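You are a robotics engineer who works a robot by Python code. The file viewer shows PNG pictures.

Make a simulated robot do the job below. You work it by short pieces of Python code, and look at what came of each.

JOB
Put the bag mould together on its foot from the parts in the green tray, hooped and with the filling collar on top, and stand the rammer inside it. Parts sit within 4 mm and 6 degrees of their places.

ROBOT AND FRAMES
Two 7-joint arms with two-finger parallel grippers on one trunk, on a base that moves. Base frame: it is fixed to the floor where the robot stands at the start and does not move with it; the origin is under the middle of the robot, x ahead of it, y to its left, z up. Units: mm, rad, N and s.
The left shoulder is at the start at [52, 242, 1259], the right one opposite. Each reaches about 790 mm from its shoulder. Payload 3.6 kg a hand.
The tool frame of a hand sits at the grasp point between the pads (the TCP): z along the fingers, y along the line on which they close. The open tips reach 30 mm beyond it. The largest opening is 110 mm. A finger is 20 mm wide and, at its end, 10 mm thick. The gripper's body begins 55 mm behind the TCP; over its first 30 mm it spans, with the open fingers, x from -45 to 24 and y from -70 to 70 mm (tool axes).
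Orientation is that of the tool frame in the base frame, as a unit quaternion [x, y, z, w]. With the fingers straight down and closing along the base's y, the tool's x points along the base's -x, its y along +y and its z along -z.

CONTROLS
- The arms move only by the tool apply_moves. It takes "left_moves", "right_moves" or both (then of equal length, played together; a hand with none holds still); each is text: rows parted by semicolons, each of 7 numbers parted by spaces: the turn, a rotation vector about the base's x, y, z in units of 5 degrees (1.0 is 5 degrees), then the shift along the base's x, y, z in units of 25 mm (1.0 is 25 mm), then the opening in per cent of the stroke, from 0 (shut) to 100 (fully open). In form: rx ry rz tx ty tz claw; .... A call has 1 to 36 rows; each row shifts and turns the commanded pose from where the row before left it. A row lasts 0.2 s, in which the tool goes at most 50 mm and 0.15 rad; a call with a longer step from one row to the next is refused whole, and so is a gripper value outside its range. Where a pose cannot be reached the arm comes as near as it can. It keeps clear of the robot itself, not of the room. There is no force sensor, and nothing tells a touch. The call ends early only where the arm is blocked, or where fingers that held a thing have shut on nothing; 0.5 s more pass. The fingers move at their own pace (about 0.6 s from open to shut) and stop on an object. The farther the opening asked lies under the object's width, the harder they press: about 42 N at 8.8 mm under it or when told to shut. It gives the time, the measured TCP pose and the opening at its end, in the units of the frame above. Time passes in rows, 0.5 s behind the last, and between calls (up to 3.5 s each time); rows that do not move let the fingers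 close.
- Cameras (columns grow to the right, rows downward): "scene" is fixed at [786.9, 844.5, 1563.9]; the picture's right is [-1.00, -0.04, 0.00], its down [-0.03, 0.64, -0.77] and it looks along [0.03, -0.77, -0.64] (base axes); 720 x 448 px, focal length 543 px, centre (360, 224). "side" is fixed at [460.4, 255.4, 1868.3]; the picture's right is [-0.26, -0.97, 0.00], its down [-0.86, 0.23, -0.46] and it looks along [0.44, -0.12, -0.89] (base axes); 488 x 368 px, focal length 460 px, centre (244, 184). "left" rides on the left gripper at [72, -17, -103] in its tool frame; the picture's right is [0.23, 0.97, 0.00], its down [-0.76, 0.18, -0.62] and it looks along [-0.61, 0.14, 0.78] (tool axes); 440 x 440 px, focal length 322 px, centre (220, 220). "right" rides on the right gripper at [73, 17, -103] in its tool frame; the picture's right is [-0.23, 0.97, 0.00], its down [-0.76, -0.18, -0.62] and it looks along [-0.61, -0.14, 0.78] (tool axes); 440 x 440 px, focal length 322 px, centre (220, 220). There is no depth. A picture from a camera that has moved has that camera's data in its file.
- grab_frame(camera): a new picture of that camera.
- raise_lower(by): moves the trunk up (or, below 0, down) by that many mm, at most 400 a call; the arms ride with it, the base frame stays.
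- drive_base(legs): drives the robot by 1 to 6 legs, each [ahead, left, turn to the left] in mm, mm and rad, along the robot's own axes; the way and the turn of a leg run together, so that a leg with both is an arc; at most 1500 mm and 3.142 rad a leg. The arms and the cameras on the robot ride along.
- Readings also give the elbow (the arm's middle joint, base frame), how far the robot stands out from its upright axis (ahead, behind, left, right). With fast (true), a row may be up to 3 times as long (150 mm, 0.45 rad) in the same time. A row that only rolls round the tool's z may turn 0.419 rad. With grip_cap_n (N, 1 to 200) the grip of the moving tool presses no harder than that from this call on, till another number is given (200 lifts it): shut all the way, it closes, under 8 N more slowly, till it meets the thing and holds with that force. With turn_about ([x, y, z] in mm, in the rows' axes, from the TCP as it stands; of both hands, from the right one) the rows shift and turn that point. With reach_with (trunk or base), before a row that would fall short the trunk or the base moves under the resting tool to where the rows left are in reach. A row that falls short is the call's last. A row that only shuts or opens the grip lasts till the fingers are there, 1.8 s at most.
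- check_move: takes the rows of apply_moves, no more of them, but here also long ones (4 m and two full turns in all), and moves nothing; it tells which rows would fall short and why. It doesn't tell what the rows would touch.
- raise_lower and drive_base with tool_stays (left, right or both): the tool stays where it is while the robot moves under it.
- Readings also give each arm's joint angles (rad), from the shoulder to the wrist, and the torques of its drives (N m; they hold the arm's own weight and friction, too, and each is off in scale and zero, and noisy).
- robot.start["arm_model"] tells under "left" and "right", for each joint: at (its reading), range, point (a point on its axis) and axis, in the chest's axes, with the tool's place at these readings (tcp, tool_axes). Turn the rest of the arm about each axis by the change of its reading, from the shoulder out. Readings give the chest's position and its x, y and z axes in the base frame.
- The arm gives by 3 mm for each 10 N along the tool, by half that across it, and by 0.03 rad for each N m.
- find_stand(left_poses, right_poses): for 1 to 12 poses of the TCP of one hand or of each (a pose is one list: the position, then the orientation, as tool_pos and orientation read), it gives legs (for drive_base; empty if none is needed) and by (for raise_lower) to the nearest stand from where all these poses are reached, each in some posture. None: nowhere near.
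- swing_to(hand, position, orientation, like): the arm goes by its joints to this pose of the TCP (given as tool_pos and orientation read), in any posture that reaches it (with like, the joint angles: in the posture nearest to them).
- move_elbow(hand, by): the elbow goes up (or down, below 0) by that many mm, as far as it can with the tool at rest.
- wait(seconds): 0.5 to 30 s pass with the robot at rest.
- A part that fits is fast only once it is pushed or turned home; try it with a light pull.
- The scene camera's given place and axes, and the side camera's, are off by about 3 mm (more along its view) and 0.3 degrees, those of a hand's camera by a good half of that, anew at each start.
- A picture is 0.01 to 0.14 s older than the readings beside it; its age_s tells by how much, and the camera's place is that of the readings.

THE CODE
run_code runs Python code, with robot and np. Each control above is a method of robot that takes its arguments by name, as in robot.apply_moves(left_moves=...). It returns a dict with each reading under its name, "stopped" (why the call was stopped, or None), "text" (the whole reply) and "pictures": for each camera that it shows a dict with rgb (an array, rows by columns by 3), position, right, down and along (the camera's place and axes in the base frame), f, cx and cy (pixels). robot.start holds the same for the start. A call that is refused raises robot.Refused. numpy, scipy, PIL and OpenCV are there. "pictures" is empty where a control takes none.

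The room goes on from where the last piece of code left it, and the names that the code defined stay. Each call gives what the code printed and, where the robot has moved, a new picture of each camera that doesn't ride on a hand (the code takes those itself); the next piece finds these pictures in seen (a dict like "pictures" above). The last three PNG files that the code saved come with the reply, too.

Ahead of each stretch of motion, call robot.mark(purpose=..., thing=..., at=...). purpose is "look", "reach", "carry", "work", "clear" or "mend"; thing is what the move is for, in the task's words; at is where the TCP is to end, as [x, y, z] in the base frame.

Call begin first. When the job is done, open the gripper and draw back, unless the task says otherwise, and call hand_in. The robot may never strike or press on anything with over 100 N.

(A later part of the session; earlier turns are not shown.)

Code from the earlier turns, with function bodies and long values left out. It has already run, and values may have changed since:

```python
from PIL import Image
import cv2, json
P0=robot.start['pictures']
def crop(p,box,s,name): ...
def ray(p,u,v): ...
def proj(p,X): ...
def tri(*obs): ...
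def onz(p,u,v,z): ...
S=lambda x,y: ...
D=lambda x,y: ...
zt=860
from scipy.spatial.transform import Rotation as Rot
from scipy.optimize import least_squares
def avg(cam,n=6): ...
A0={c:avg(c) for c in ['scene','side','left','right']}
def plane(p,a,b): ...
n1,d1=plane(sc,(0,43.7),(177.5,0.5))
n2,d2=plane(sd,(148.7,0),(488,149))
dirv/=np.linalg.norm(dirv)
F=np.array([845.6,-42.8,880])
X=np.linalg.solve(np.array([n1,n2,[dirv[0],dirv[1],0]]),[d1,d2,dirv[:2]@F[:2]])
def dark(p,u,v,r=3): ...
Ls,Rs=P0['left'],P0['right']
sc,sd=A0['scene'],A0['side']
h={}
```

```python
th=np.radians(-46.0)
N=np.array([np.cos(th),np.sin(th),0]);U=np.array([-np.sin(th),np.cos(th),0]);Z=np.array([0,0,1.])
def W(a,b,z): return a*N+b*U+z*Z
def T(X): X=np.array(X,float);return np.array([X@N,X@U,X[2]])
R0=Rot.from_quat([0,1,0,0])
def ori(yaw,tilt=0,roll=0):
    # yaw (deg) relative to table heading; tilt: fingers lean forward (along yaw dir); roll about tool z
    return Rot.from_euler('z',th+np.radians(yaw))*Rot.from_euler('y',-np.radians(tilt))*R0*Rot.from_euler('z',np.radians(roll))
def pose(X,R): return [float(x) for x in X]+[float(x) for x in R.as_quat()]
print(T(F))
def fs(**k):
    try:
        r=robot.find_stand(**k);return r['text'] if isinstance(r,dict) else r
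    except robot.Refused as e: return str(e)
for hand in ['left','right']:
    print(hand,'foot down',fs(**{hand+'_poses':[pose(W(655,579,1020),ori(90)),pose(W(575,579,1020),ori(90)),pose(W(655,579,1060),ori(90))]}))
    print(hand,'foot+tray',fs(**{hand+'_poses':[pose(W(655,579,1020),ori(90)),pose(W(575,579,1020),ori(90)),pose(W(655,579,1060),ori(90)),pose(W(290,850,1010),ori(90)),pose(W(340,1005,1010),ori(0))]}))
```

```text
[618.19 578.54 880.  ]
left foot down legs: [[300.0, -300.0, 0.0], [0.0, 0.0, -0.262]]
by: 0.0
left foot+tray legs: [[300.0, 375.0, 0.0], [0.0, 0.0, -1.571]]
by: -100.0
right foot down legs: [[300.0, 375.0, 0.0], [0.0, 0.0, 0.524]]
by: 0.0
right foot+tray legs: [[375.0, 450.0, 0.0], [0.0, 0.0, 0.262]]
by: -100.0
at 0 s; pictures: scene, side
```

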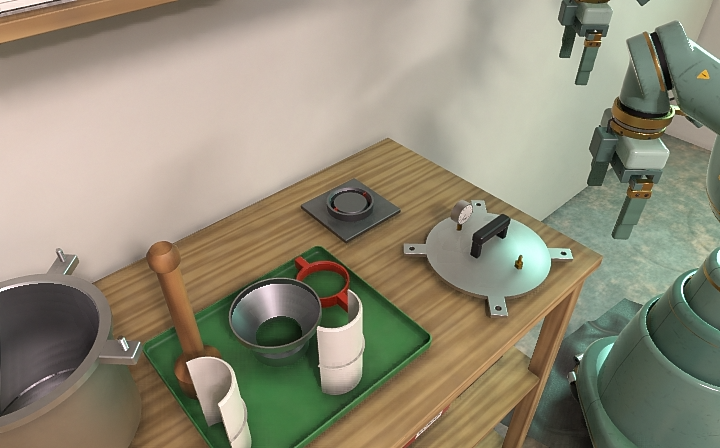

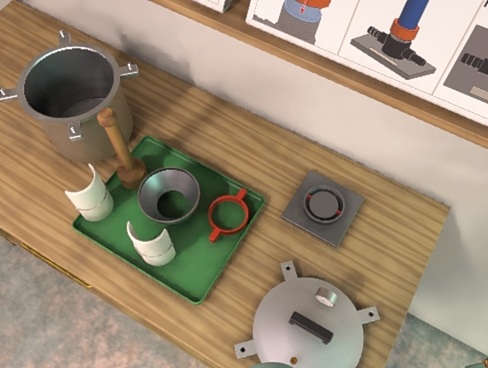

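```python
for x,z in [(640,1020),(680,1020),(720,1020),(780,1020),(700,800),(780,800),(700,1300)]:
    r=robot.check_move(left_moves=f"0 0 0 {(x-466.5)/25} {(242-223.2)/25} {(z-1111)/25} 100")
    print(x,z,r['text'])
def overlay(p,box,s,name,curves=(),pts=(),gain=1):
    im=Image.fromarray(np.clip(p['rgb']*gain,0,255).astype(np.uint8)).crop(box)
    im=np.array(im.resize((int(im.width*s),int(im.height*s)),Image.BICUBIC))
    cols=[(255,255,0),(0,255,255),(255,0,255),(0,255,0),(255,128,0),(0,128,255)]
    for i,c in enumerate(curves):
        q=(proj(p,c)-np.array(box[:2]))*s-0.5
        cv2.polylines(im,[np.round(np.clip(q,-1e4,1e4)*16).astype(np.int32)],False,cols[i%6],1,cv2.LINE_AA,4)
    for X in pts:
        q=(proj(p,X)[0]-np.array(box[:2]))*s-0.5
        cv2.drawMarker(im,tuple(np.round(q).astype(int)),(255,0,0),cv2.MARKER_CROSS,12,1)
    if name: Image.fromarray(im).save(name)
    return im
def circ(c,r,a0=0,a1=360,n=90):
    t=np.radians(np.linspace(a0,a1,n));return np.array(c)+r*np.stack([np.cos(t),np.sin(t),0*t],1)
overlay(sc,(500,220,720,448),5,'a.png',[circ([0,0,0],300),circ([0,0,100],300),circ([0,0,200],300),np.array([[364,83,860],[364,83,0]])])
```

```text
640 1020 every row is in reach
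680 1020 left hand would fall short: row 1 (row 1: the arm is stretched; short by 29.0 mm and 0.0 rad; the last pose is in reach with the trunk moved by -100.0 mm; with reach_with the robot looks for a place from which the rows are in reach)
720 1020 left hand would fall short: row 1 (row 1: the arm is stretched; short by 70.0 mm and 0.0 rad; no clear posture reaches the last pose from here; it does with the base 100.0 mm ahead and 0.0 to the left and the trunk moved by -150.0; with reach_with the robot looks for a place from which the rows are in reach)
780 1020 left hand would fall short: row 1 (row 1: the arm is stretched; short by 131.0 mm and 0.0 rad; no clear posture reaches the last pose from here; it does with the base 200.0 mm ahead and 0.0 to the left; with reach_with the robot looks for a place from which the rows are in reach)
700 800 left hand would fall short: row 1 (row 1: the arm is stretched; short by 118.0 mm and 0.0 rad; the last pose is in reach with the trunk moved by -250.0 mm; with reach_with the robot looks for a place from which the rows are in reach)
780 800 left hand would fall short: row 1 (row 1: the arm is stretched; short by 197.0 mm and 0.0 rad; the last pose is in reach with the trunk moved by -350.0 mm; with reach_with the robot looks for a place from which the rows are in reach)
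700 1300 left hand would fall short: row 1 (row 1: the arm is stretched; short by 92.0 mm and 0.0 rad; no clear posture reaches the last pose from here; it does with the base 200.0 mm ahead and 0.0 to the left; with reach_with the robot looks for a place from which the rows are in reach)
at 0 s; pictures: scene, side, a.png
```

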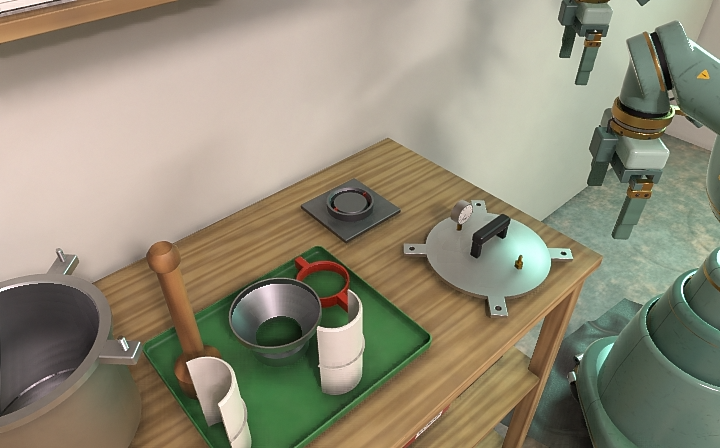

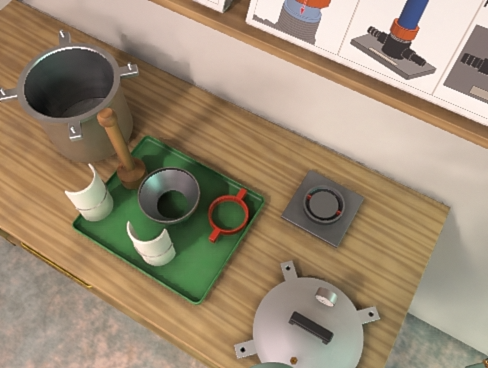

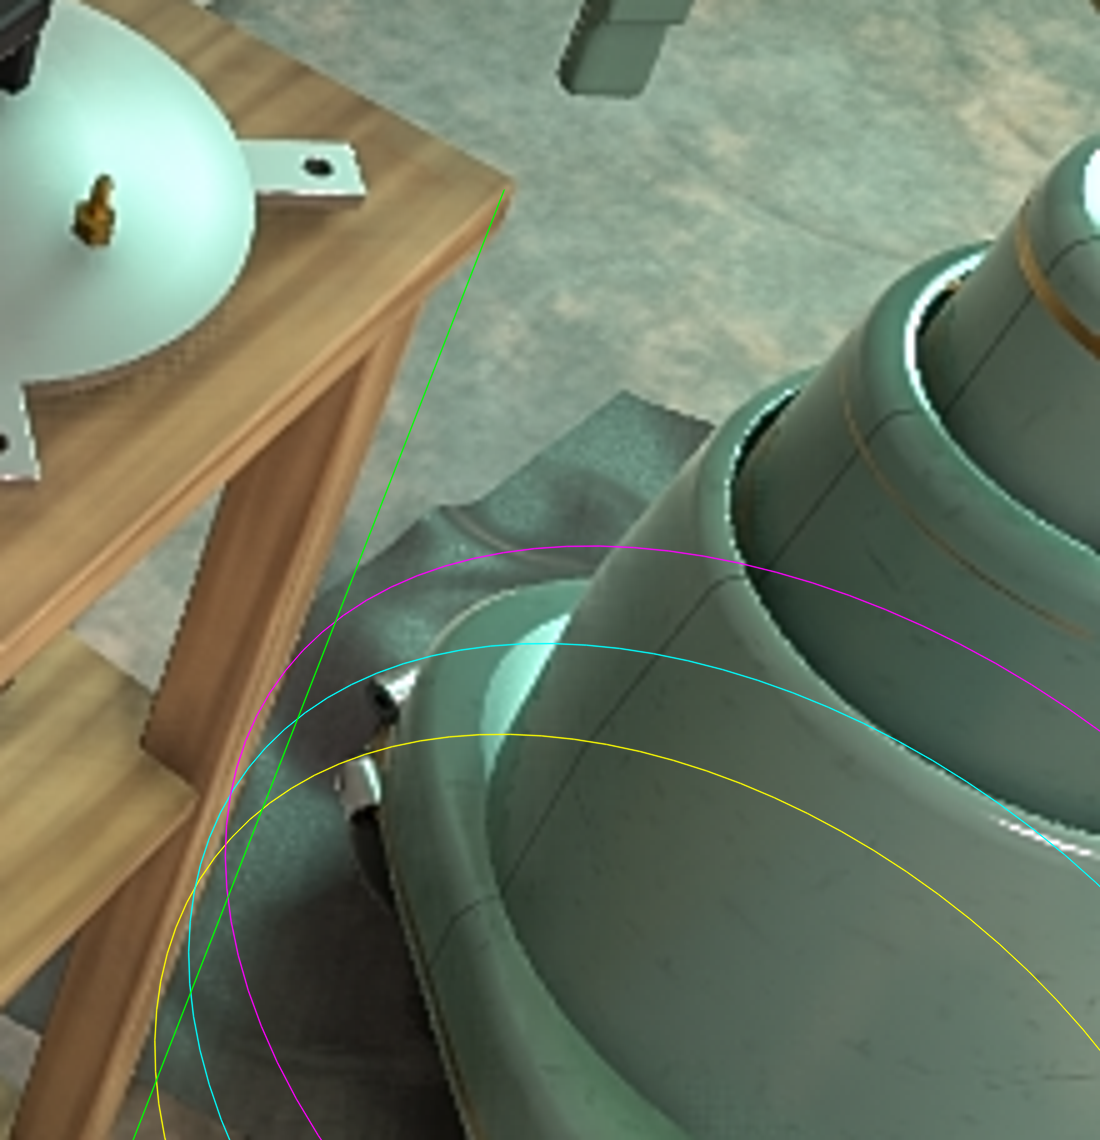

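```python
def onplane(p,u,v,n,d):
    o,r=ray(p,u,v);n=np.array(n,float);return o+r*(d-o@n)/(r@n)
B=lambda x,y:(sc,500+x/5,220+y/5)
for q in [(428,975),(455,920),(497,898),(715,580),(742,572),(870,425),(1040,255)]:
    print(q,onplane(*B(*q),[0,1,0],0))
for q in [(385,800),(390,740),(410,680),(440,635),(500,593),(585,580),(470,1138)]:
    print(q,onz(*B(*q),230),onz(*B(*q),280))
for q in [(335,775),(375,685),(355,850)]: print('wheel',onz(*B(*q),50),onz(*B(*q),100),onz(*B(*q),150))
for n,q in [('corner',(513,183)),('leg top',(425,300)),('leg low',(107,1135)),('shelf corner',(197,797))]:
    print(n,T(onplane(*B(*q),N,190)),T(onplane(*B(*q),N,210)))
for n,p,u,v in [('corner front right',sc,602.6,256.6),('front edge',sc,358,448),('front edge',sd,0,229),('front edge',sd,210,368)]:
    print(n,T(onz(p,u,v,858)))
print('left cam edge',T(onz(Ls,375/2.5,0,858)),T(onz(Ls,805/2.5,695/2.5,858)))
crop(sc,(300,250,620,448),4,'a.png');crop(sd,(0,200,260,368),5,'b.png')
```

```text
(428, 975) [192.52   0.   187.15]
(455, 920) [192.52   0.   242.3 ]
(497, 898) [176.21   0.   264.69]
(715, 580) [149.67   0.   535.4 ]
(742, 572) [139.23   0.   541.88]
(870, 425) [117.77   0.   646.19]
(1040, 255) [ 86.66   0.   754.28]
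(385, 800) [205.02 -83.66 230.  ] [226.84 -48.87 280.  ]
(390, 740) [ 191.33 -124.79  230.  ] [213.65 -88.45 280.  ]
(410, 680) [ 168.16 -167.96  230.  ] [ 191.36 -130.01  280.  ]
(440, 635) [ 141.12 -201.89  230.  ] [ 165.32 -162.67  280.  ]
(500, 593) [  95.53 -235.32  230.  ] [ 121.44 -194.85  280.  ]
(585, 580) [  40.33 -247.53  230.  ] [  68.31 -206.59  280.  ]
(470, 1138) [215.05 118.42 230.  ] [236.48 145.64 280.  ]
wheel [ 154.08 -226.75   50.  ] [ 174.98 -191.37  100.  ] [ 195.88 -155.99  150.  ]
wheel [ 109.31 -299.52   50.  ] [ 131.69 -261.74  100.  ] [ 154.07 -223.95  150.  ]
wheel [ 155.44 -170.72   50.  ] [ 176.3  -137.19  100.  ] [ 197.15 -103.66  150.  ]
corner [190.   323.01 867.86] [210.   256.86 812.37]
leg top [190.   369.11 837.06] [210.   306.64 779.11]
leg low [190.   372.08 225.27] [210.   309.84 118.54]
shelf corner [190.   417.2  567.81] [210.   358.57 488.39]
corner front right [193.55 311.25 858.  ]
front edge [218.13 907.96 858.  ]
front edge [ 184.16 1206.29  858.  ]
front edge [182.19 617.5  858.  ]
left cam edge [194.41 415.88 858.  ] [188.66 864.38 858.  ]
at 0 s; pictures: a.png, b.png
```

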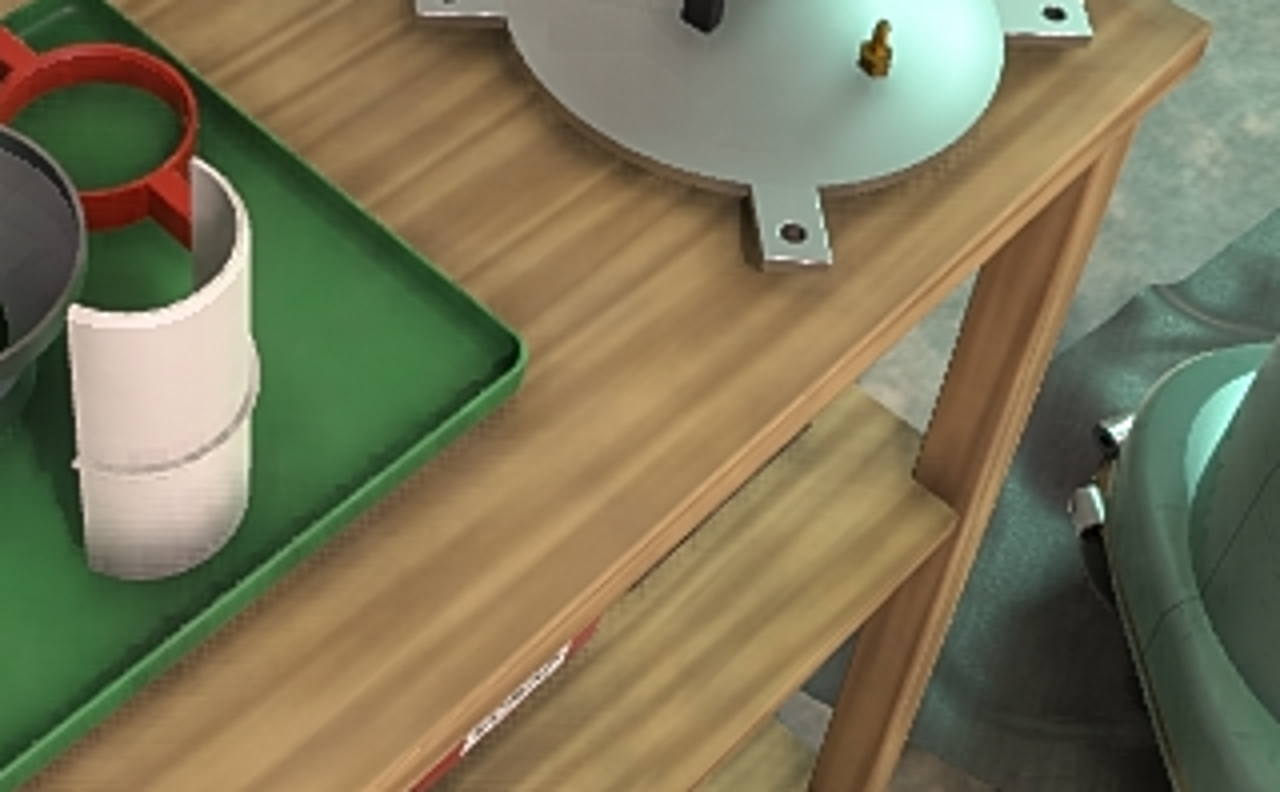

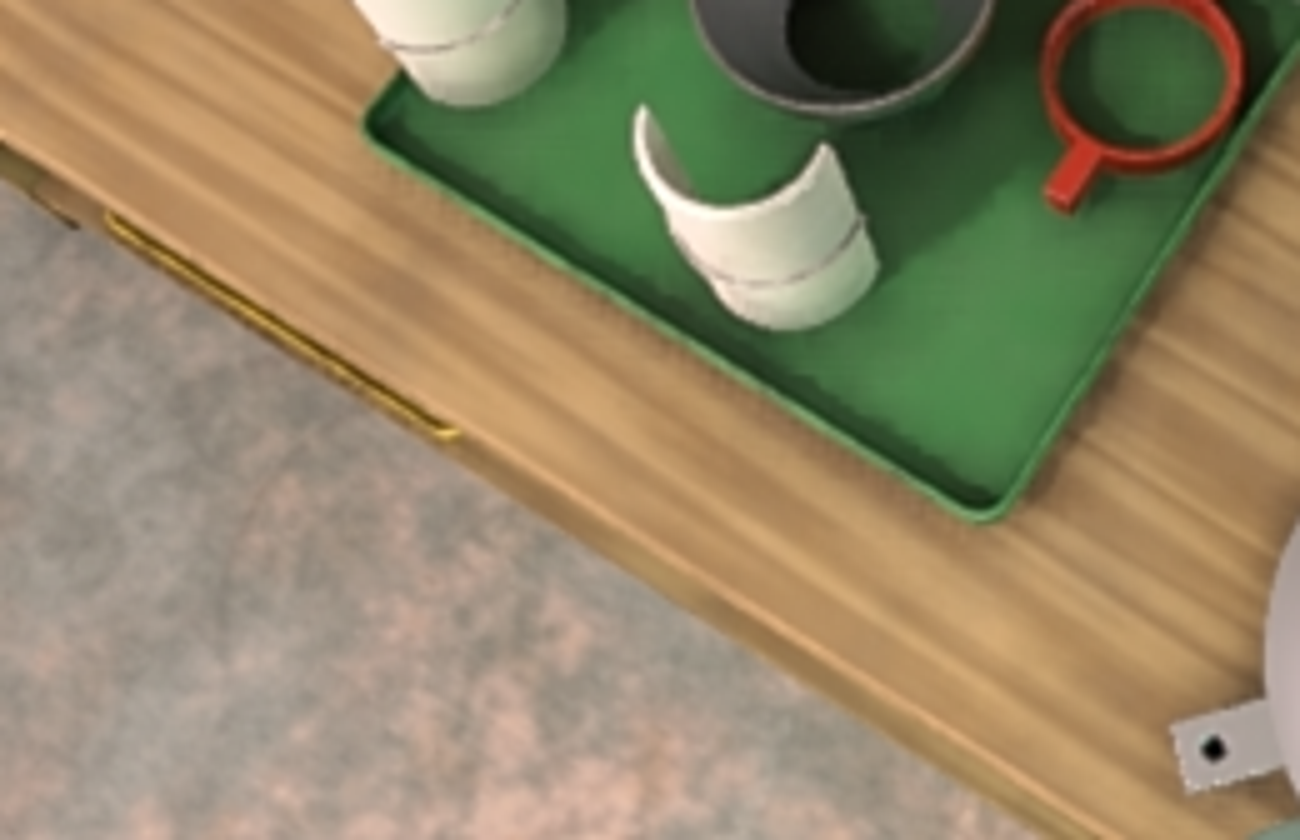

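```python
def toolpose(r,h): return np.array(r[h+'_tool_pos'],float),Rot.from_quat(r[h+'_orientation'])
def fingers(X,R,op,zt=30):
    cs=[]
    for s in (-1,1):
        y0,y1=s*op/2,s*(op/2+10)
        c=np.array([[10,y0,-20],[10,y0,zt],[-10,y0,zt],[-10,y0,-20],[-10,y0,zt],[-10,y1,zt],[-10,y1,10],[-10,y1,zt],[10,y1,zt],[10,y1,10],[10,y1,zt],[10,y0,zt]])
        cs.append(X+R.apply(c))
    return cs
st=robot.start
XL,RL=toolpose(st,'left');XR,RR=toolpose(st,'right')
for hnd,(X,R) in [('left',(XL,RL)),('right',(XR,RR))]:
    for p in (P0[hnd],A0[hnd]):
        print(hnd,R.inv().apply(p['position']-X),R.inv().apply(np.array([p['right'],p['down'],p['along']])).round(4).tolist())
overlay(Rs,(0,90,440,300),3.2,'a.png',fingers(XR,RR,109.9))
i1=overlay(sc,(570,150,660,250),8,None,fingers(XL,RL,109.9))
i2=overlay(sc,(540,0,630,100),8,None,fingers(XR,RR,109.9))
Image.fromarray(np.hstack([i1,i2])).save('b.png')
print(A0['left']['r'])
```

```text
left [  72.5  -17.1 -105.2] [[0.2293, 0.9734, 0.0006], [-0.7612, 0.1798, -0.6231], [-0.6066, 0.1425, 0.7822]]
left [  72.5  -17.1 -105.2] [[0.2293, 0.9734, 0.0006], [-0.7612, 0.1798, -0.6231], [-0.6066, 0.1425, 0.7822]]
right [  72.31   16.8  -106.06] [[-0.2271, 0.9739, -0.0021], [-0.7601, -0.1786, -0.625], [-0.609, -0.1404, 0.7807]]
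right [  72.31   16.8  -106.06] [[-0.2271, 0.9739, -0.0021], [-0.7601, -0.1786, -0.625], [-0.609, -0.1404, 0.7807]]
{'stopped': None, 'text': 'taken', 'taken': ''}
at 0 s; pictures: a.png, b.png
```

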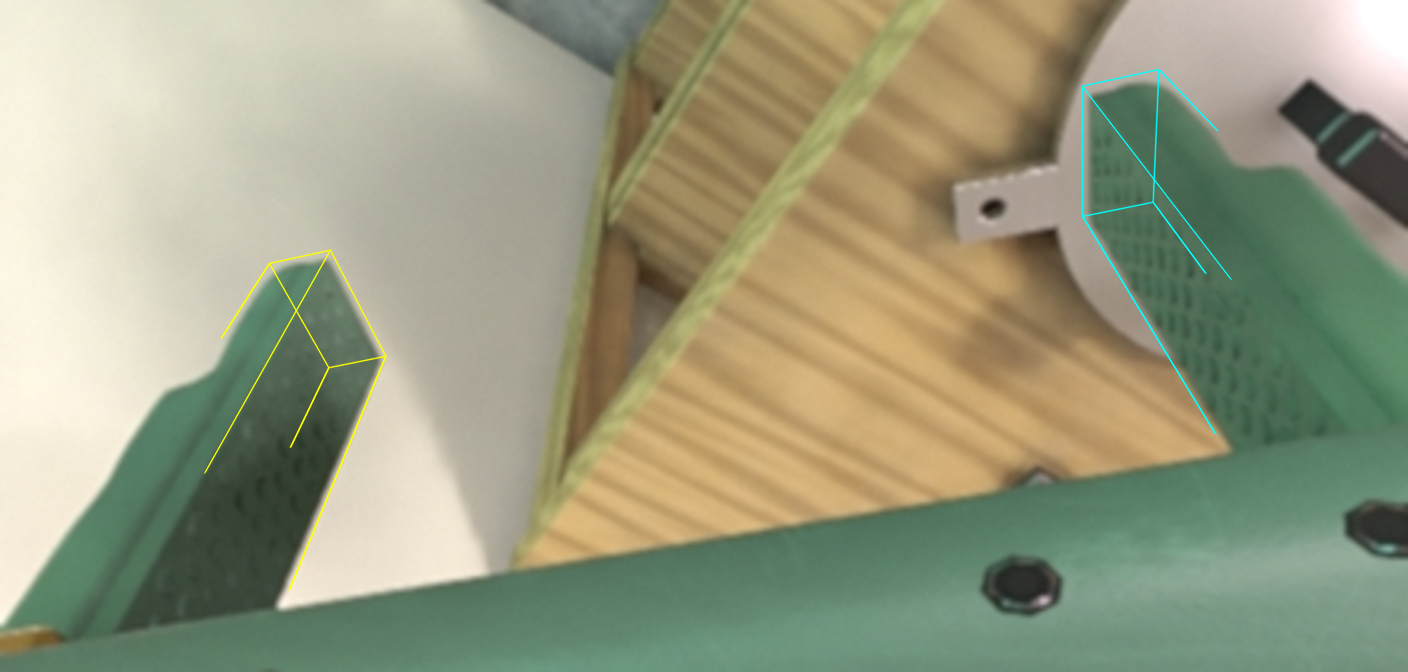

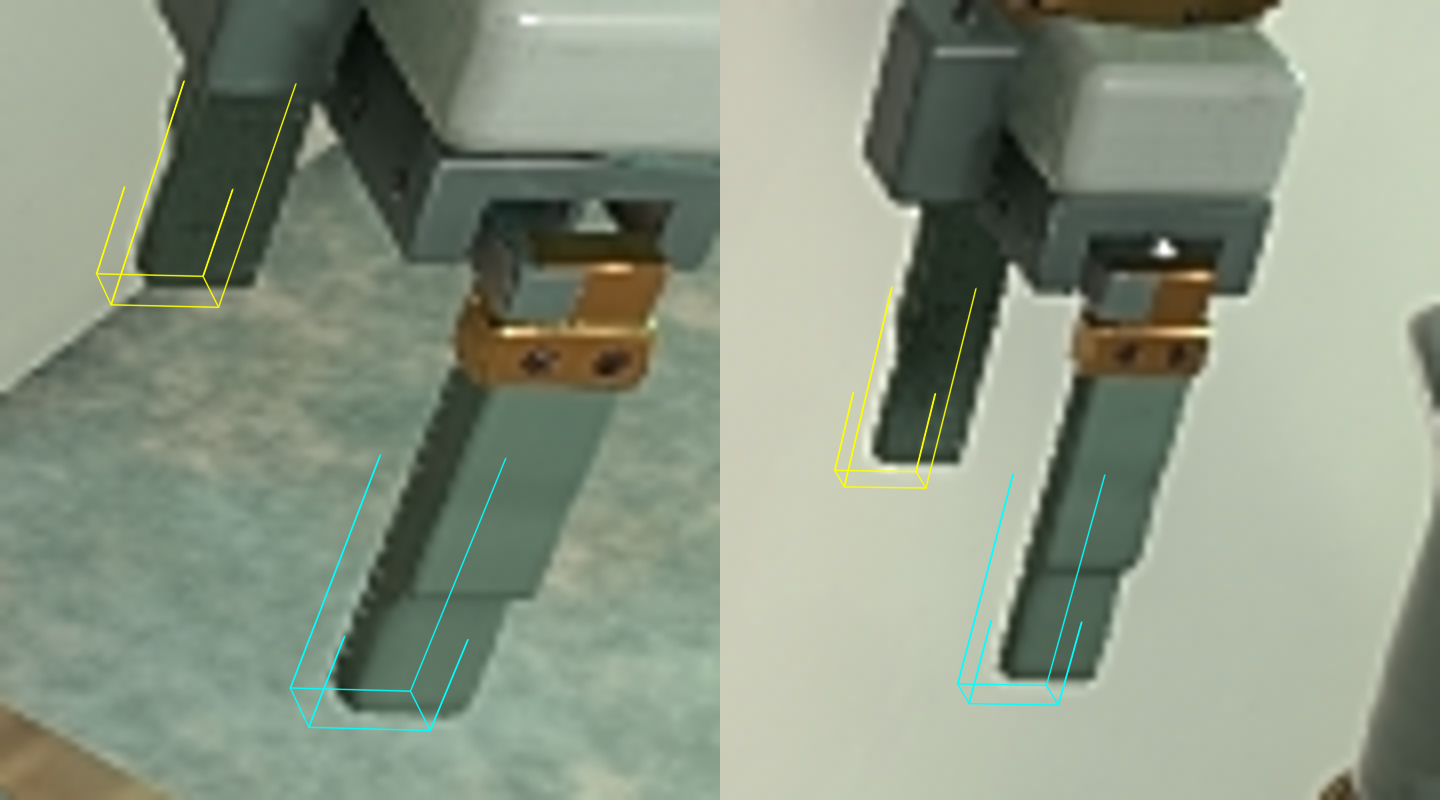

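```python
CAMS=['scene','side','left','right']
CE={c:np.zeros(6) for c in CAMS}
def cor(p,e=None):
    e=CE[p['cam']] if e is None else e
    M=np.array([p['right'],p['down'],p['along']]).T
    u,s,vt=np.linalg.svd(M);M=u@vt
    q=dict(p);q['position']=np.array(p['position'])+M@e[:3]
    M2=M@Rot.from_rotvec(np.radians(e[3:])).as_matrix()
    q['right'],q['down'],q['along']=M2.T;return q
S12=lambda x,y:(sc,295+x/12,170+y/12); D12=lambda x,y:(sd,275+x/12,165+y/12)
S4=lambda x,y:(sc,130+x/4,160+y/4); D4=lambda x,y:(sd,50+x/4,90+y/4)
S5=lambda x,y:(sc,380+x/5,170+y/5); D5=lambda x,y:(sd,220+x/5,240+y/5)
PTS={k:list(v) for k,v in h.items()}
PTS.update({'fc1':[S12(68,428),D12(418,52)],'fc2':[S12(708,90),D12(1075,395)],'fc3':[S12(1272,475),D12(742,982)],'fc4':[S12(612,850),D12(78,612)],
 'fctr':[S12(666,386),D12(586,475)],'k1':[S12(488,468),D12(410,382)],'k2':[S12(835,285),D12(762,572)],
 'Ae1':[S4(752,666),D4(314,525)],'Ae2':[S4(873,518),D4(461,556)],'Be1':[S4(228,810),D4(158,296)],'Be2':[S4(357,978),D4(63,407)],'ram':[S4(128,352),D4(222,92)],
 'l1a':[S5(120,368),D5(360,102),(Ls,175/2.5,587/2.5)],'l1b':[S5(120,418),D5(302,118),(Ls,225/2.5,595/2.5)],
 'l4a':[S5(557,730),D5(70,526),(Ls,520/2.5,435/2.5)],'l4b':[S5(640,727),D5(88,594),(Ls,531/2.5,384/2.5)],
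 'l2a':[S5(456,151),D5(776,331),(Rs,750/2.5,414/2.5)],'l2b':[S5(521,151),D5(802,396),(Rs,745/2.5,368/2.5)],
 })
FIN=[ # (pic,u,v,toolX,toolR,x,y)
 (sc,570+197.5/8,150+287.5/8,XL,RL,0,-55),(sc,570+407/8,150+717/8,XL,RL,0,65),(sc,540+200/8,463.5/8,XR,RR,0,-55),(sc,540+330/8,682/8,XR,RR,0,65),
 (Rs,327/3.2,90+261/3.2,XR,RR,10,-55),(Rs,380/3.2,90+360/3.2,XR,RR,-10,-55),(Rs,1091/3.2,90+97/3.2,XR,RR,10,55),(Rs,1090/3.2,90+220/3.2,XR,RR,-10,55),
 (Ls,234/2.5,292/2.5,XL,RL,10,-55),(Ls,234/2.5,388/2.5,XL,RL,-10,-55),(Ls,852/2.5,427/2.5,XL,RL,10,55),(Ls,809/2.5,508/2.5,XL,RL,-10,55)]
SAMEZ=[['fc1','fc2','fc3','fc4'],['Ae1','Ae2','Be1','Be2'],['h1','h2','h4','l1a','l1b','l4a','l4b','l2a','l2b']]
def BA(verbose=True):
    names=list(PTS);X0=np.array([tri(*PTS[n])[0] for n in names])
    def res(x):
        E={c:x[6*i:6*i+6] for i,c in enumerate(CAMS)};zt=x[24];X=x[25:].reshape(-1,3);r=[];cache={}
        def C(p):
            if id(p) not in cache: cache[id(p)]=cor(p,E[p['cam']])
            return cache[id(p)]
        for c in CAMS:
            s=np.array([3,3,5,.3,.3,.3])*(1 if c in('scene','side') else .6);r+=list(E[c]/s)
        r.append((zt-29.5)/1)
        for n,P in zip(names,X):
            for p,u,v in PTS[n]: r+=list((proj(C(p),P)[0]-[u,v])/(0.4 if p['cam'] in('scene','side') else 0.7))
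        for p,u,v,TX,TR,a,b in FIN: r+=list((proj(C(p),TX+TR.apply([a,b,zt]))[0]-[u,v])/(0.5 if p['cam'] in('scene','side') else 1.5))
        for g in SAMEZ:
            z=np.array([X[names.index(n)][2] for n in g]);r+=list((z-z.mean())/0.3)
        return np.array(r)
    s=least_squares(res,np.r_[np.zeros(24),30,X0.ravel()],loss='soft_l1',f_scale=2)
    for i,c in enumerate(CAMS): CE[c]=s.x[6*i:6*i+6];print(c,CE[c])
    print('zt',s.x[24],'cost',s.cost,len(s.fun)-len(s.x))
    out=dict(zip(names,s.x[25:].reshape(-1,3)))
    if verbose:
        for n in names: print(n,out[n],T(out[n]),[np.round(proj(cor(p),out[n])[0]-[u,v],1).tolist() for p,u,v in PTS[n]])
    return out
PX=BA()
```

```text
scene [-0.59 -2.24  1.31 -0.3  -0.31  0.  ]
side [-0.47  1.23 -0.53 -0.05 -0.   -0.1 ]
left [0.41 0.2  5.77 0.09 0.05 0.07]
right [-0.21 -0.84  1.16 -0.03  0.01 -0.01]
zt 29.0096473403003 cost 18.276412934141437 80
h1 [725.33  82.33 864.98] [444.63 578.94 864.98] [[-0.0, 0.2], [-0.0, -0.0], [-0.2, -0.2]]
h2 [582.93 -59.05 864.96] [447.42 378.31 864.96] [[-0.2, 0.0], [0.1, -0.0], [0.1, -0.3]]
h4 [584.12 224.63 864.97] [244.18 576.23 864.97] [[-0.0, 0.1], [-0.0, -0.0], [-0.1, -0.1]]
fc1 [954.75 -47.05 860.58] [697.07 654.11 860.58] [[-0.2, -0.2], [-0.0, 0.3]]
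fc2 [ 847.23 -151.02  860.62] [697.17 504.54 860.62] [[0.3, 0.4], [0.1, -0.4]]
fc3 [745.11 -41.83 860.61] [547.69 506.93 860.61] [[-0.4, -0.1], [0.1, 0.5]]
fc4 [852.35  58.87 860.54] [549.74 654.03 860.54] [[-0.1, -0.3], [-0.2, 0.2]]
fctr [849.33 -44.63 874.57] [622.1  579.95 874.57] [[-0.0, -0.0], [-0.0, 0.0]]
k1 [877.39 -17.13 877.11] [621.81 619.24 877.11] [[0.2, 0.1], [0.0, -0.3]]
k2 [820.55 -70.41 877.41] [620.65 541.34 877.41] [[0.3, 0.1], [0.0, -0.3]]
Ae1 [ 864.91  388.75 1004.31] [ 321.17  892.21 1004.31] [[-0.1, 0.2], [0.3, 0.1]]
Ae2 [ 829.39  320.77 1004.19] [ 345.4   819.44 1004.19] [[-0.1, -0.2], [-0.1, 0.1]]
Be1 [1020.11  451.06 1004.21] [ 384.16 1047.14 1004.21] [[0.1, 0.0], [-0.1, -0.2]]
Be2 [ 966.33  506.39 1004.21] [ 307.01 1046.89 1004.21] [[0.2, 0.0], [-0.1, -0.4]]
ram [1044.65  379.91 1129.54] [ 452.39 1015.37 1129.54] [[-0.2, -0.1], [0.0, 0.4]]
l1a [740.48  68.19 864.97] [465.33 580.02 864.97] [[-0.2, 0.0], [0.0, 0.1], [-0.0, -0.2]]
l1b [740.55  95.83 864.92] [445.5  599.28 864.92] [[0.1, -0.1], [-0.1, -0.1], [-0.0, -0.0]]
l4a [597.96 240.29 864.85] [242.52 597.06 864.85] [[-0.0, -0.5], [-0.2, -0.0], [0.6, -0.1]]
l4b [570.2  239.14 864.93] [224.07 576.29 864.93] [[0.1, 0.0], [0.1, -0.1], [0.1, 0.2]]
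l2a [596.63 -73.98 864.94] [467.67 377.79 864.94] [[-0.1, -0.0], [-0.0, 0.2], [-0.0, 0.1]]
l2b [568.69 -74.5  864.93] [448.64 357.33 864.93] [[0.2, 0.1], [0.0, -0.1], [-0.0, 0.4]]
at 0 s; pictures: none, as the robot has not moved
```

```python
crop(sc,(220,245,375,400),8,'a.png')
crop(sc,(135,230,265,448),6,'b.png')
crop(sd,(55,100,160,230),9,'c.png')
```

```text
at 0 s; pictures: a.png, b.png, c.png
```

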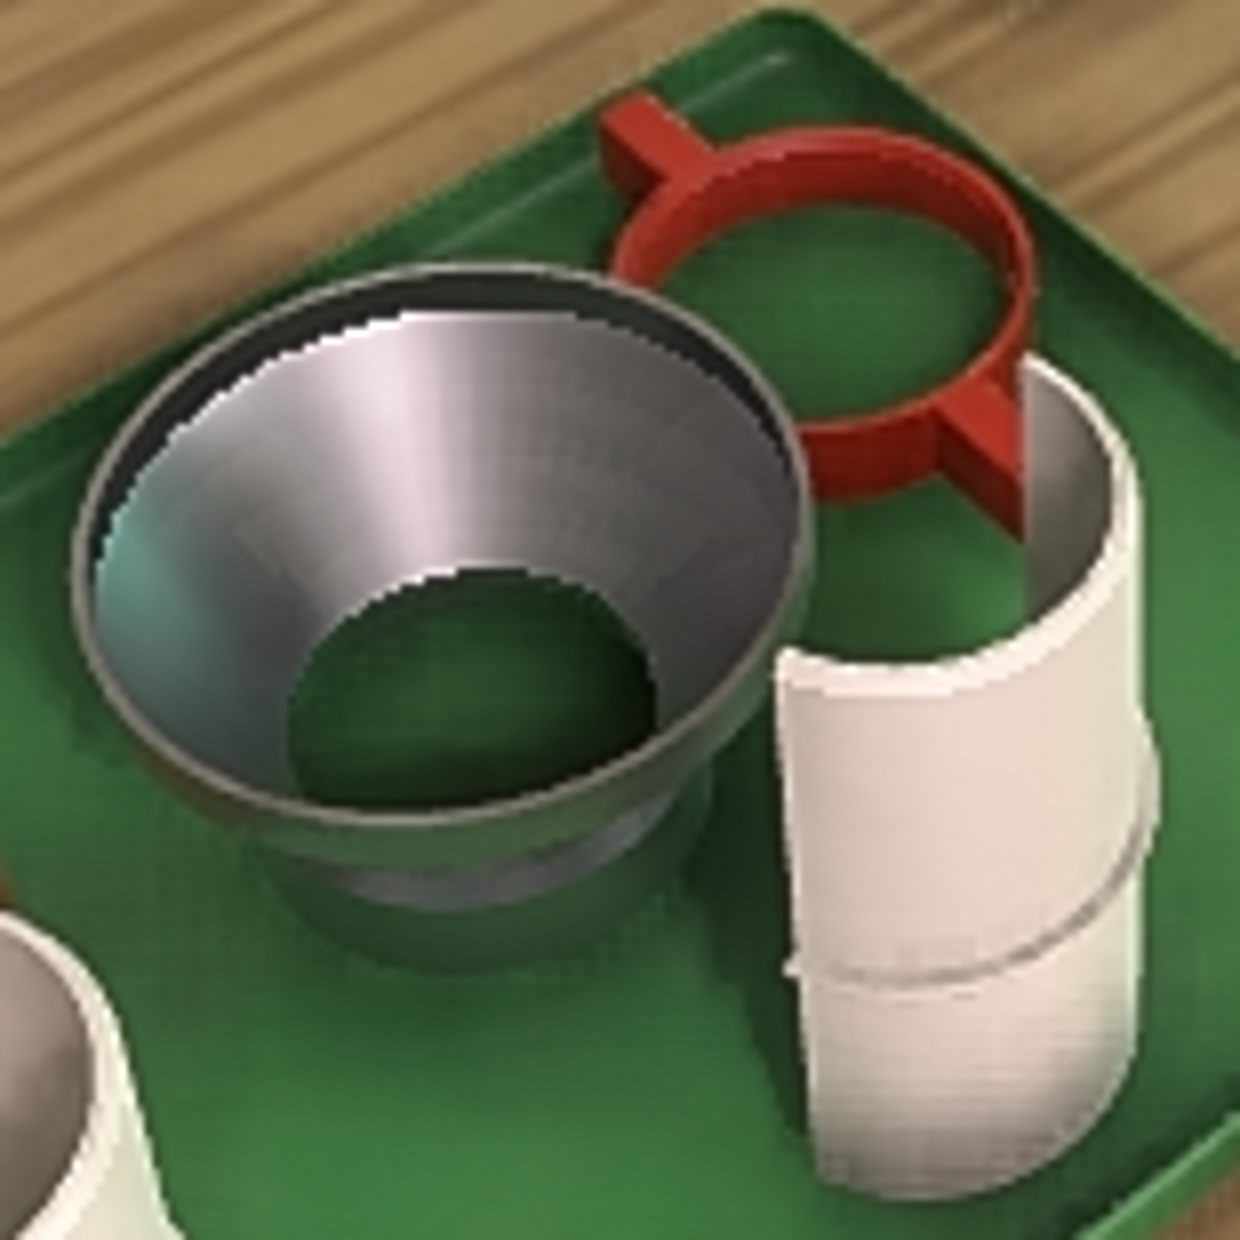

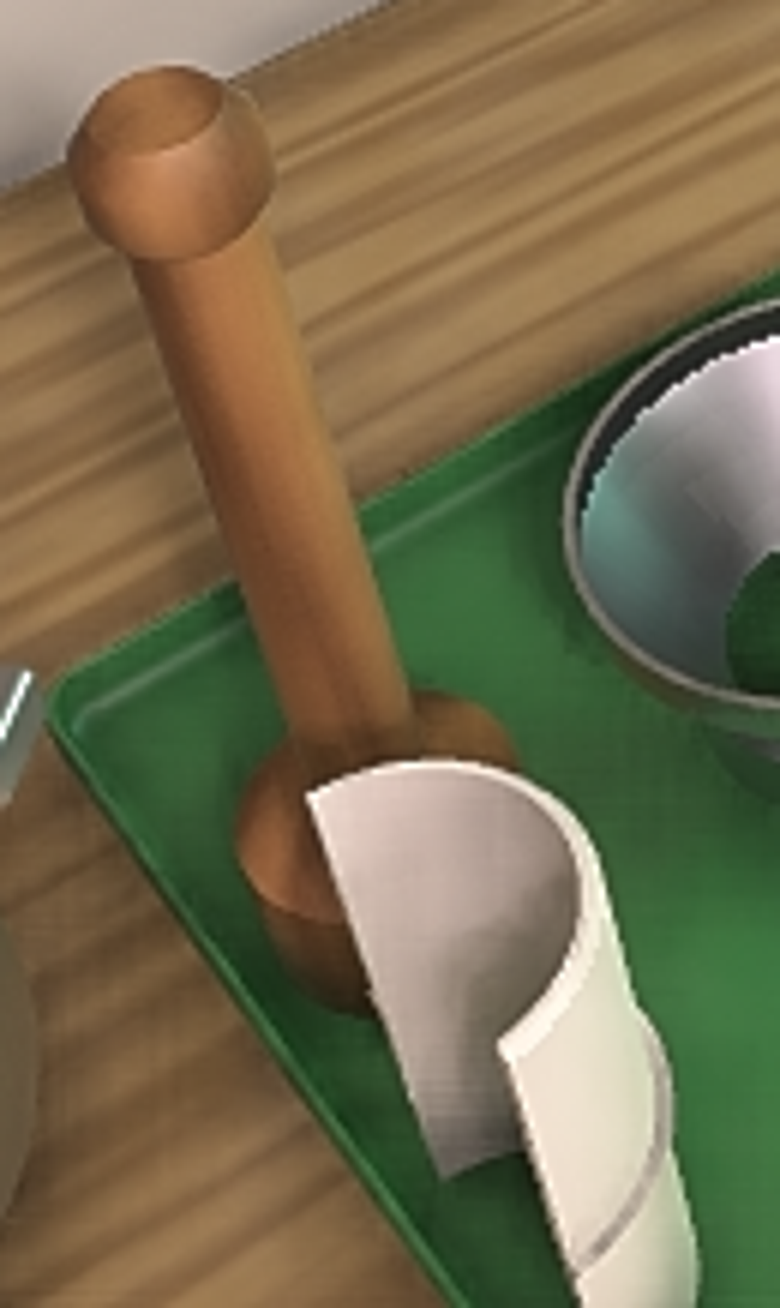

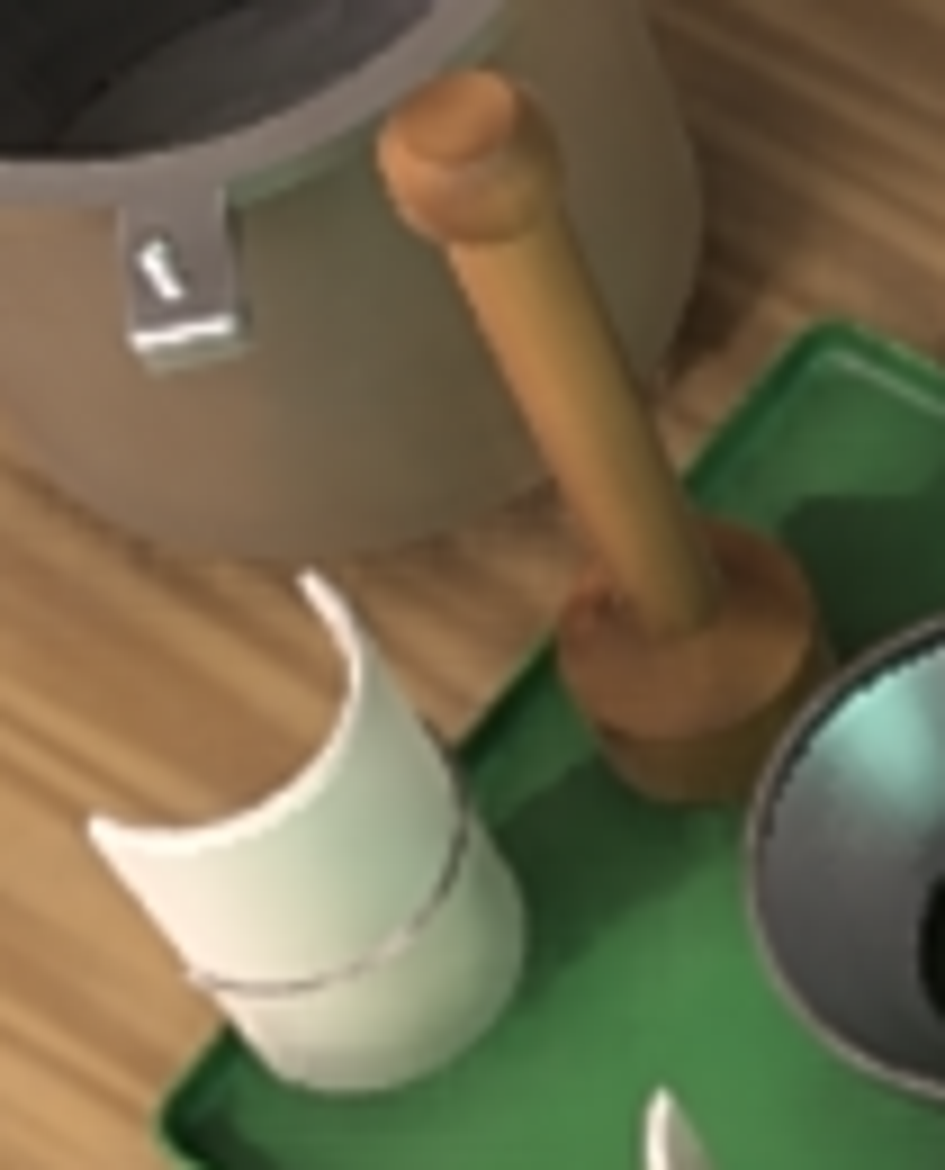

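```python
def pts(p,x0,y0,s,L): return [(p,x0+x/s,y0+y/s) for x,y in L]
def fitc(groups,z0,fixz=None,fixr=None,name=''):
    # groups: dict name->obs ; concentric circles ; z0 initial heights
    gs=list(groups);fixz=fixz or {};fixr=fixr or {}
    rays={g:[ray(cor(p),u,v) for p,u,v in groups[g]] for g in gs}
    def P(g,z): return np.array([o+d*(z-o[2])/d[2] for o,d in rays[g]])
    c0=P(gs[0],z0[0]).mean(0)[:2]
    def un(x):
        zs={g:x[2+2*i] for i,g in enumerate(gs)};rs={g:x[3+2*i] for i,g in enumerate(gs)}
        for g,v in fixz.items(): zs[g]=zs[v] if isinstance(v,str) else v
        for g,v in fixr.items(): rs[g]=rs[v] if isinstance(v,str) else v
        return zs,rs
    def res(x):
        zs,rs=un(x)
        return np.concatenate([np.linalg.norm(P(g,zs[g])[:,:2]-x[:2],axis=1)-rs[g] for g in gs])
    s=least_squares(res,np.r_[c0,np.ravel([[z,40] for z in z0])]);zs,rs=un(s.x)
    print(name,'centre',s.x[:2],T([*s.x[:2],0])[:2],{g:(round(float(zs[g]),1),round(float(rs[g]),1)) for g in gs},'rms',np.sqrt(np.mean(s.fun**2)).round(2))
    return np.array([*s.x[:2],0]),zs,rs
sa=lambda L:pts(sc,220,245,8,L); da=lambda L:pts(sd,120,160,9,L)
sb=lambda L:pts(sc,135,230,6,L); db=lambda L:pts(sd,55,100,9,L)
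sf=lambda L:pts(sc,295,170,12,L); df=lambda L:pts(sd,275,165,12,L)
gA={'in':sa([(800,652),(860,664),(930,665),(1000,644),(1060,600),(1100,545),(1113,485),(1095,425),(1050,380)])+da([(84,570),(88,630),(120,690),(180,725),(250,732),(320,708),(375,658)]),
 'out':sa([(800,686),(880,697),(960,690),(1030,660),(1090,600),(1130,455),(1095,397),(1050,363)])+da([(60,600),(66,560),(170,748),(240,755)]),
 'bot':sa([(830,1182),(900,1200),(980,1194),(1050,1162),(1110,1105)])+da([(250,925),(310,950),(380,950),(450,915),(490,870)]),
 'rib':sa([(810,962),(880,972),(960,968),(1040,935),(1110,875)])+da([(200,850),(270,870),(340,862),(410,828),(460,775)])}
cA=fitc(gA,[1004,1004,855,920],{'out':'in'},{'bot':'out','rib':44.5},'A')
gB={'in':sb([(325,798),(380,778),(450,773),(520,795),(565,845),(580,910),(560,980),(515,1030)])+db([(310,590),(345,650),(345,715),(305,780),(240,818),(170,830),(110,818)]),
 'out':sb([(320,785),(380,763),(450,758),(520,775),(575,820)])+db([(330,583)]),
 'bot':db([(300,1085),(370,1092),(440,1070),(495,1020),(522,950)])}
cB=fitc(gB,[1004,1004,855],{'out':'in'},{'bot':'out'},'B')
gH={'out':sa([(615,260),(650,198),(760,137),(850,125),(940,148),(1010,205),(1035,280),(830,440),(900,425)])+da([(792,480),(820,395),(890,333),(980,314),(1120,380),(1160,470),(1130,570),(1060,630),(970,648),(820,570)]),
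 'bot':sa([(830,502),(880,495),(925,478)])+da([(940,674),(1010,670),(1080,640)]),
 'in':sa([(820,424),(880,412),(960,372),(1000,320)])+da([(860,595),(930,630),(1000,628),(1070,595),(1120,535)]),
 'inb':sa([(690,258),(760,215),(850,203),(930,220),(990,265)])+da([(830,470),(880,400),(960,368),(1040,380),(1100,425)])}
cH=fitc(gH,[875,855,875,855],{'in':'out','inb':'bot'},{'bot':'out'},'H')
gC={'out':sa([(72,570),(110,440),(220,330),(360,272),(490,260),(630,285),(750,365),(812,490),(780,630),(680,740),(540,810),(400,828),(250,808),(130,715)])+da([(160,320),(200,195),(310,95),(450,60),(590,95),(690,190),(722,295),(690,420),(590,520),(440,565),(290,530),(195,435)]),
 'kink':sa([(110,530),(190,415),(300,345),(450,312),(600,318),(720,380)])+da([(230,200),(330,115),(450,90),(580,115)]),
 'throat':sa([(285,730),(320,640),(400,585),(500,566),(590,595),(650,670)])+da([(335,410),(375,315),(470,270),(560,300),(610,380),(380,500)]),
 'sk':sa([(290,905),(370,958),(470,972),(570,945),(660,880),(705,800)]),
 'sktop':sa([(350,890),(450,912),(550,895),(640,840)])}
cC=fitc(gC,[925,915,880,855,875],{'sk':855},{'sktop':'sk'},'C')
gR={'top':sb([(88,125),(110,85),(170,66),(220,92),(200,135),(140,154)])+db([(400,125),(430,82),(485,72),(515,110),(480,155),(430,158)]),
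 'head':sb([(237,840),(255,775),(270,902),(325,922),(430,690),(490,715)])+db([(560,640),(590,715),(670,742),(750,720),(805,650),(800,570)]),
 'bot':sb([(300,990),(360,1017)])+db([(640,792),(700,802)])}
cR=fitc(gR,[1130,890,855],None,{'bot':'head'},'R')
gF={'out':sf([(381,385),(420,290),(540,218),(680,201),(830,230),(925,305),(945,370),(890,465),(780,525),(650,542),(520,520),(420,462)])+df([(338,450),(385,325),(480,255),(600,240),(740,295),(825,400),(838,500),(790,620),(690,685),(590,695),(450,650),(365,560)]),
 'plug':sf([(467,385),(520,310),(660,268),(800,305),(862,380),(810,460),(670,502),(530,470)])+df([(413,470),(470,360),(590,318),(710,375),(757,480),(700,595),(590,632),(470,585)]),
 'bot':sf([(440,540),(540,600),(670,620),(790,595),(890,530)])+df([(450,675),(600,718),(700,705)])}
cF=fitc(gF,[880,875,860],None,{'bot':'out'},'F')
print('lug',[T(onz(cor(sd),120+x/9,160+y/9,cH[1]['out'])) for x,y in [(800,705),(843,733),(905,630),(860,608),(1100,250),(1143,270)]])
print('pot lugs',T(tri((cor(sc),122,340),(cor(sd),72,127.5))[0]),T(tri((cor(sc),58.5,250),(cor(sd),129,64))[0]))
```

```text
A centre [849.58 353.62] [335.8  856.79] {'in': (1002.9, 36.5), 'out': (1002.9, 41.6), 'bot': (856.0, 41.6), 'rib': (930.9, 44.5)} rms 0.56
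B centre [995.17 481.06] [ 345.25 1050.03] {'in': (1004.0, 36.6), 'out': (1004.0, 40.4), 'bot': (855.1, 40.4)} rms 0.44
H centre [885.27 180.31] [485.26 762.07] {'out': (875.8, 47.4), 'bot': (856.9, 47.4), 'in': (875.8, 42.1), 'inb': (856.9, 41.4)} rms 0.74
C centre [942.72 302.06] [437.59 887.96] {'out': (931.7, 70.3), 'kink': (920.8, 67.8), 'throat': (876.8, 36.3), 'sk': (855.0, 45.9), 'sktop': (873.6, 45.9)} rms 0.77
R centre [1046.31  379.53] [ 453.81 1016.3 ] {'top': (1128.6, 12.5), 'head': (898.9, 34.0), 'bot': (860.5, 34.0)} rms 0.51
F centre [849.83 -44.8 ] [622.56 580.2 ] {'out': (878.9, 48.8), 'plug': (874.9, 33.5), 'bot': (863.8, 48.8)} rms 0.79
lug [array([409.95, 766.9 , 875.83]), array([409.27, 753.48, 875.83]), array([440.9 , 754.98, 875.83]), array([440.03, 768.11, 875.83]), array([559.87, 768.55, 875.83]), array([560.69, 755.61, 875.83])]
pot lugs [ 416.67 1099.14 1061.8 ] [ 615.64 1101.48 1065.2 ]
at 0 s; pictures: none, as the robot has not moved
```

```python
AM=robot.start['arm_model']
def rm(ax,a):
    K=np.array([[0,-ax[2],ax[1]],[ax[2],0,-ax[0]],[-ax[1],ax[0],0]]);return np.eye(3)+np.sin(a)*K+(1-np.cos(a))*K@K
MD={}
for hd in AM:
    m=AM[hd];ax=np.array(m['axis']);ax/=np.linalg.norm(ax,axis=1)[:,None]
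    MD[hd]=(np.array(m['at']),np.array(m['point']),ax,np.array(m['tcp']),Rot.from_matrix(np.array(m['tool_axes']).T).as_matrix(),np.array(m['range']))
def fk(hd,q):
    at,pt,ax,tcp,ta,rg=MD[hd];R=np.eye(3);t=np.zeros(3);P=[];A=[]
    for i in range(7):
        P.append(R@pt[i]+t);A.append(R@ax[i])
        Ri=rm(ax[i],q[i]-at[i]);t=R@(pt[i]-Ri@pt[i])+t;R=R@Ri
    return R@tcp+t,R@ta,np.array(P),np.array(A)
def chest(a,b,phi,drop):
    pit=0.09+0.00105*drop;Rz=Rot.from_euler('z',th+np.radians(phi))
    return W(a,b,0)+Rz.apply([391*np.sin(pit),0,1260-drop]),(Rz*Rot.from_euler('y',pit)).as_matrix()
def ik(hd,ch,X,R,q,it=40,k=0.03):
    cp,cR=ch;Xc=cR.T@(X-cp);Rc=cR.T@R.as_matrix();q=np.array(q,float);rg=MD[hd][5]
    for i in range(it):
        x,r,P,A=fk(hd,q)
        e=np.r_[(Xc-x)/300,Rot.from_matrix(Rc@r.T).as_rotvec()]
        if np.abs(e).max()<1e-4 and i>2: break
        J=np.vstack([np.cross(A,x-P).T/300,A.T])
        Jp=J.T@np.linalg.inv(J@J.T+1e-4*np.eye(6))
        g=np.clip(rg[:,0]+0.4-q,0,None)-np.clip(q-rg[:,1]+0.4,0,None)
        dq=Jp@e+(np.eye(7)-Jp@J)@g*(0.5 if i<3 else 0)
        dq*=min(1,0.3/max(np.abs(dq).max(),1e-9));q=np.clip(q+dq,rg[:,0],rg[:,1])
    return q,np.abs(e).max(),(cR@P.T).T+cp
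def sim(hd,ch,q,wps,n=12):
    x,r,_,_=fk(hd,q);X0=ch[0]+ch[1]@x;Ra=Rot.from_matrix(ch[1]@r);rg=MD[hd][5]
    for name,X,R in wps:
        rv=(R*Ra.inv()).as_rotvec();me=0;mm=9
        for s in np.linspace(0,1,n+1)[1:]:
            q,e,P=ik(hd,ch,X0+(X-X0)*s,Rot.from_rotvec(rv*s)*Ra,q);me=max(me,e);mm=min(mm,np.minimum(q-rg[:,0],rg[:,1]-q).min())
        print(f'{name:10s} err {me:.3f} marg {mm:.2f} q',q,'elbow',T(P[3]).round(0),'wrist',T(P[5]).round(0),'d',round(np.linalg.norm(P[5]-P[1])))
        X0,Ra=X,R
    return q
for hd,ch in [('right',chest(-105,800,30,100)),('left',chest(-105,500,-30,100))]:
    print(hd,T(ch[0]+ch[1]@MD[hd][1][1]))
    for sg in (1,-1):
        print('yaw',90*sg)
        sim(hd,ch,MD[hd][0],[('via',W(345,900,1100),ori(0 if sg>0 else -90)),('B pick',W(345,1011,1004),ori(90*sg-90)),('B place',W(661,580,1010),ori(90*sg)),('A pick',W(299,844,1004),ori(90*sg+18)),('A place',W(584,580,1010),ori(90*sg))])
```

```text
right [  97.94  637.96 1156.46]
yaw 90
via        err 0.000 marg 0.53 q [ 2.18  0.65 -1.63  1.96 -1.85  1.99 -1.97] elbow [ 392.  616. 1262.] wrist [ 345.  900. 1290.] d 384
B pick     err 0.000 marg 0.57 q [ 1.95  0.32 -1.69  1.66 -1.96  1.81 -1.87] elbow [ 394.  726. 1210.] wrist [ 345. 1011. 1194.] d 449
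B place    err 1.895 marg 0.00 q [ 2.26  0.94 -2.45  0.88 -1.57  1.69 -3.  ] elbow [ 379.  521. 1231.] wrist [ 661.  580. 1200.] d 568
A pick     err 1.731 marg 0.00 q [ 2.52  0.65 -2.26  2.33 -1.57  1.26 -3.  ] elbow [ 359.  592. 1324.] wrist [ 299.  844. 1194.] d 290
A place    err 1.626 marg 0.00 q [ 2.61  1.14 -2.57  1.37 -1.67  1.7  -3.  ] elbow [ 336.  456. 1249.] wrist [ 593.  587. 1224.] d 502
yaw -90
via        err 0.000 marg 0.55 q [ 2.08  0.65 -1.5   1.96 -1.97  2.12 -0.44] elbow [ 400.  620. 1240.] wrist [ 345.  900. 1290.] d 384
B pick     err 0.000 marg 0.54 q [ 1.73  0.32 -1.41  1.66 -2.33  2.13  1.12] elbow [ 398.  730. 1151.] wrist [ 345. 1011. 1194.] d 449
B place    err 0.000 marg 0.58 q [ 1.99  1.04 -1.83  0.88 -2.07  1.94 -1.85] elbow [ 381.  507. 1190.] wrist [ 661.  580. 1200.] d 568
A pick     err 0.000 marg 0.18 q [ 1.92  0.82 -1.59  2.33 -2.04  1.9  -0.46] elbow [ 403.  574. 1192.] wrist [ 299.  844. 1194.] d 290
A place    err 0.000 marg 0.19 q [ 2.07  1.32 -1.81  1.43 -2.16  2.   -1.6 ] elbow [ 335.  434. 1181.] wrist [ 584.  580. 1200.] d 491
left [  97.89  661.95 1156.46]
yaw 90
via        err 0.000 marg 0.13 q [ 1.58  2.25 -1.05  2.02  2.72 -2.35  1.24] elbow [  78.  971. 1203.] wrist [ 345.  900. 1290.] d 368
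B pick     err 0.000 marg 0.19 q [ 1.96  2.29 -1.48  1.75  2.33 -2.31  0.81] elbow [  67.  972. 1123.] wrist [ 345. 1011. 1194.] d 429
B place    err 0.000 marg 0.15 q [ 1.82  0.79 -1.51  0.85  2.23 -2.06  2.85] elbow [ 406.  715. 1172.] wrist [ 661.  580. 1200.] d 571
A pick     err 0.341 marg 0.00 q [ 1.02  2.53 -1.22  2.4   2.25 -1.25  2.64] elbow [  53.  922. 1326.] wrist [ 299.  844. 1194.] d 274
A place    err 0.000 marg 0.14 q [-0.65  2.36  0.47  1.41  2.59 -1.41  2.72] elbow [ 367.  749. 1291.] wrist [ 584.  580. 1200.] d 495
yaw -90
via        err 0.000 marg 0.12 q [ 1.62  2.24 -1.06  2.02  2.74 -2.4  -0.29] elbow [  81.  972. 1196.] wrist [ 345.  900. 1290.] d 368
B pick     err 0.000 marg 0.16 q [ 2.12  2.29 -1.5   1.75  2.39 -2.52 -2.19] elbow [  76.  969. 1096.] wrist [ 345. 1011. 1194.] d 429
B place    err 0.000 marg 0.35 q [ 1.85  0.79 -1.58  0.85  2.26 -2.02 -0.31] elbow [ 406.  715. 1177.] wrist [ 661.  580. 1200.] d 571
A pick     err 0.000 marg 0.12 q [ 1.97  2.35 -1.49  2.4   2.49 -2.32  0.17] elbow [  49.  969. 1117.] wrist [ 299.  844. 1194.] d 274
A place    err 0.000 marg 0.14 q [ 1.9   1.03 -1.63  1.41  2.29 -2.   -0.  ] elbow [ 384.  788. 1180.] wrist [ 584.  580. 1200.] d 495
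at 0 s; pictures: none, as the robot has not moved
```

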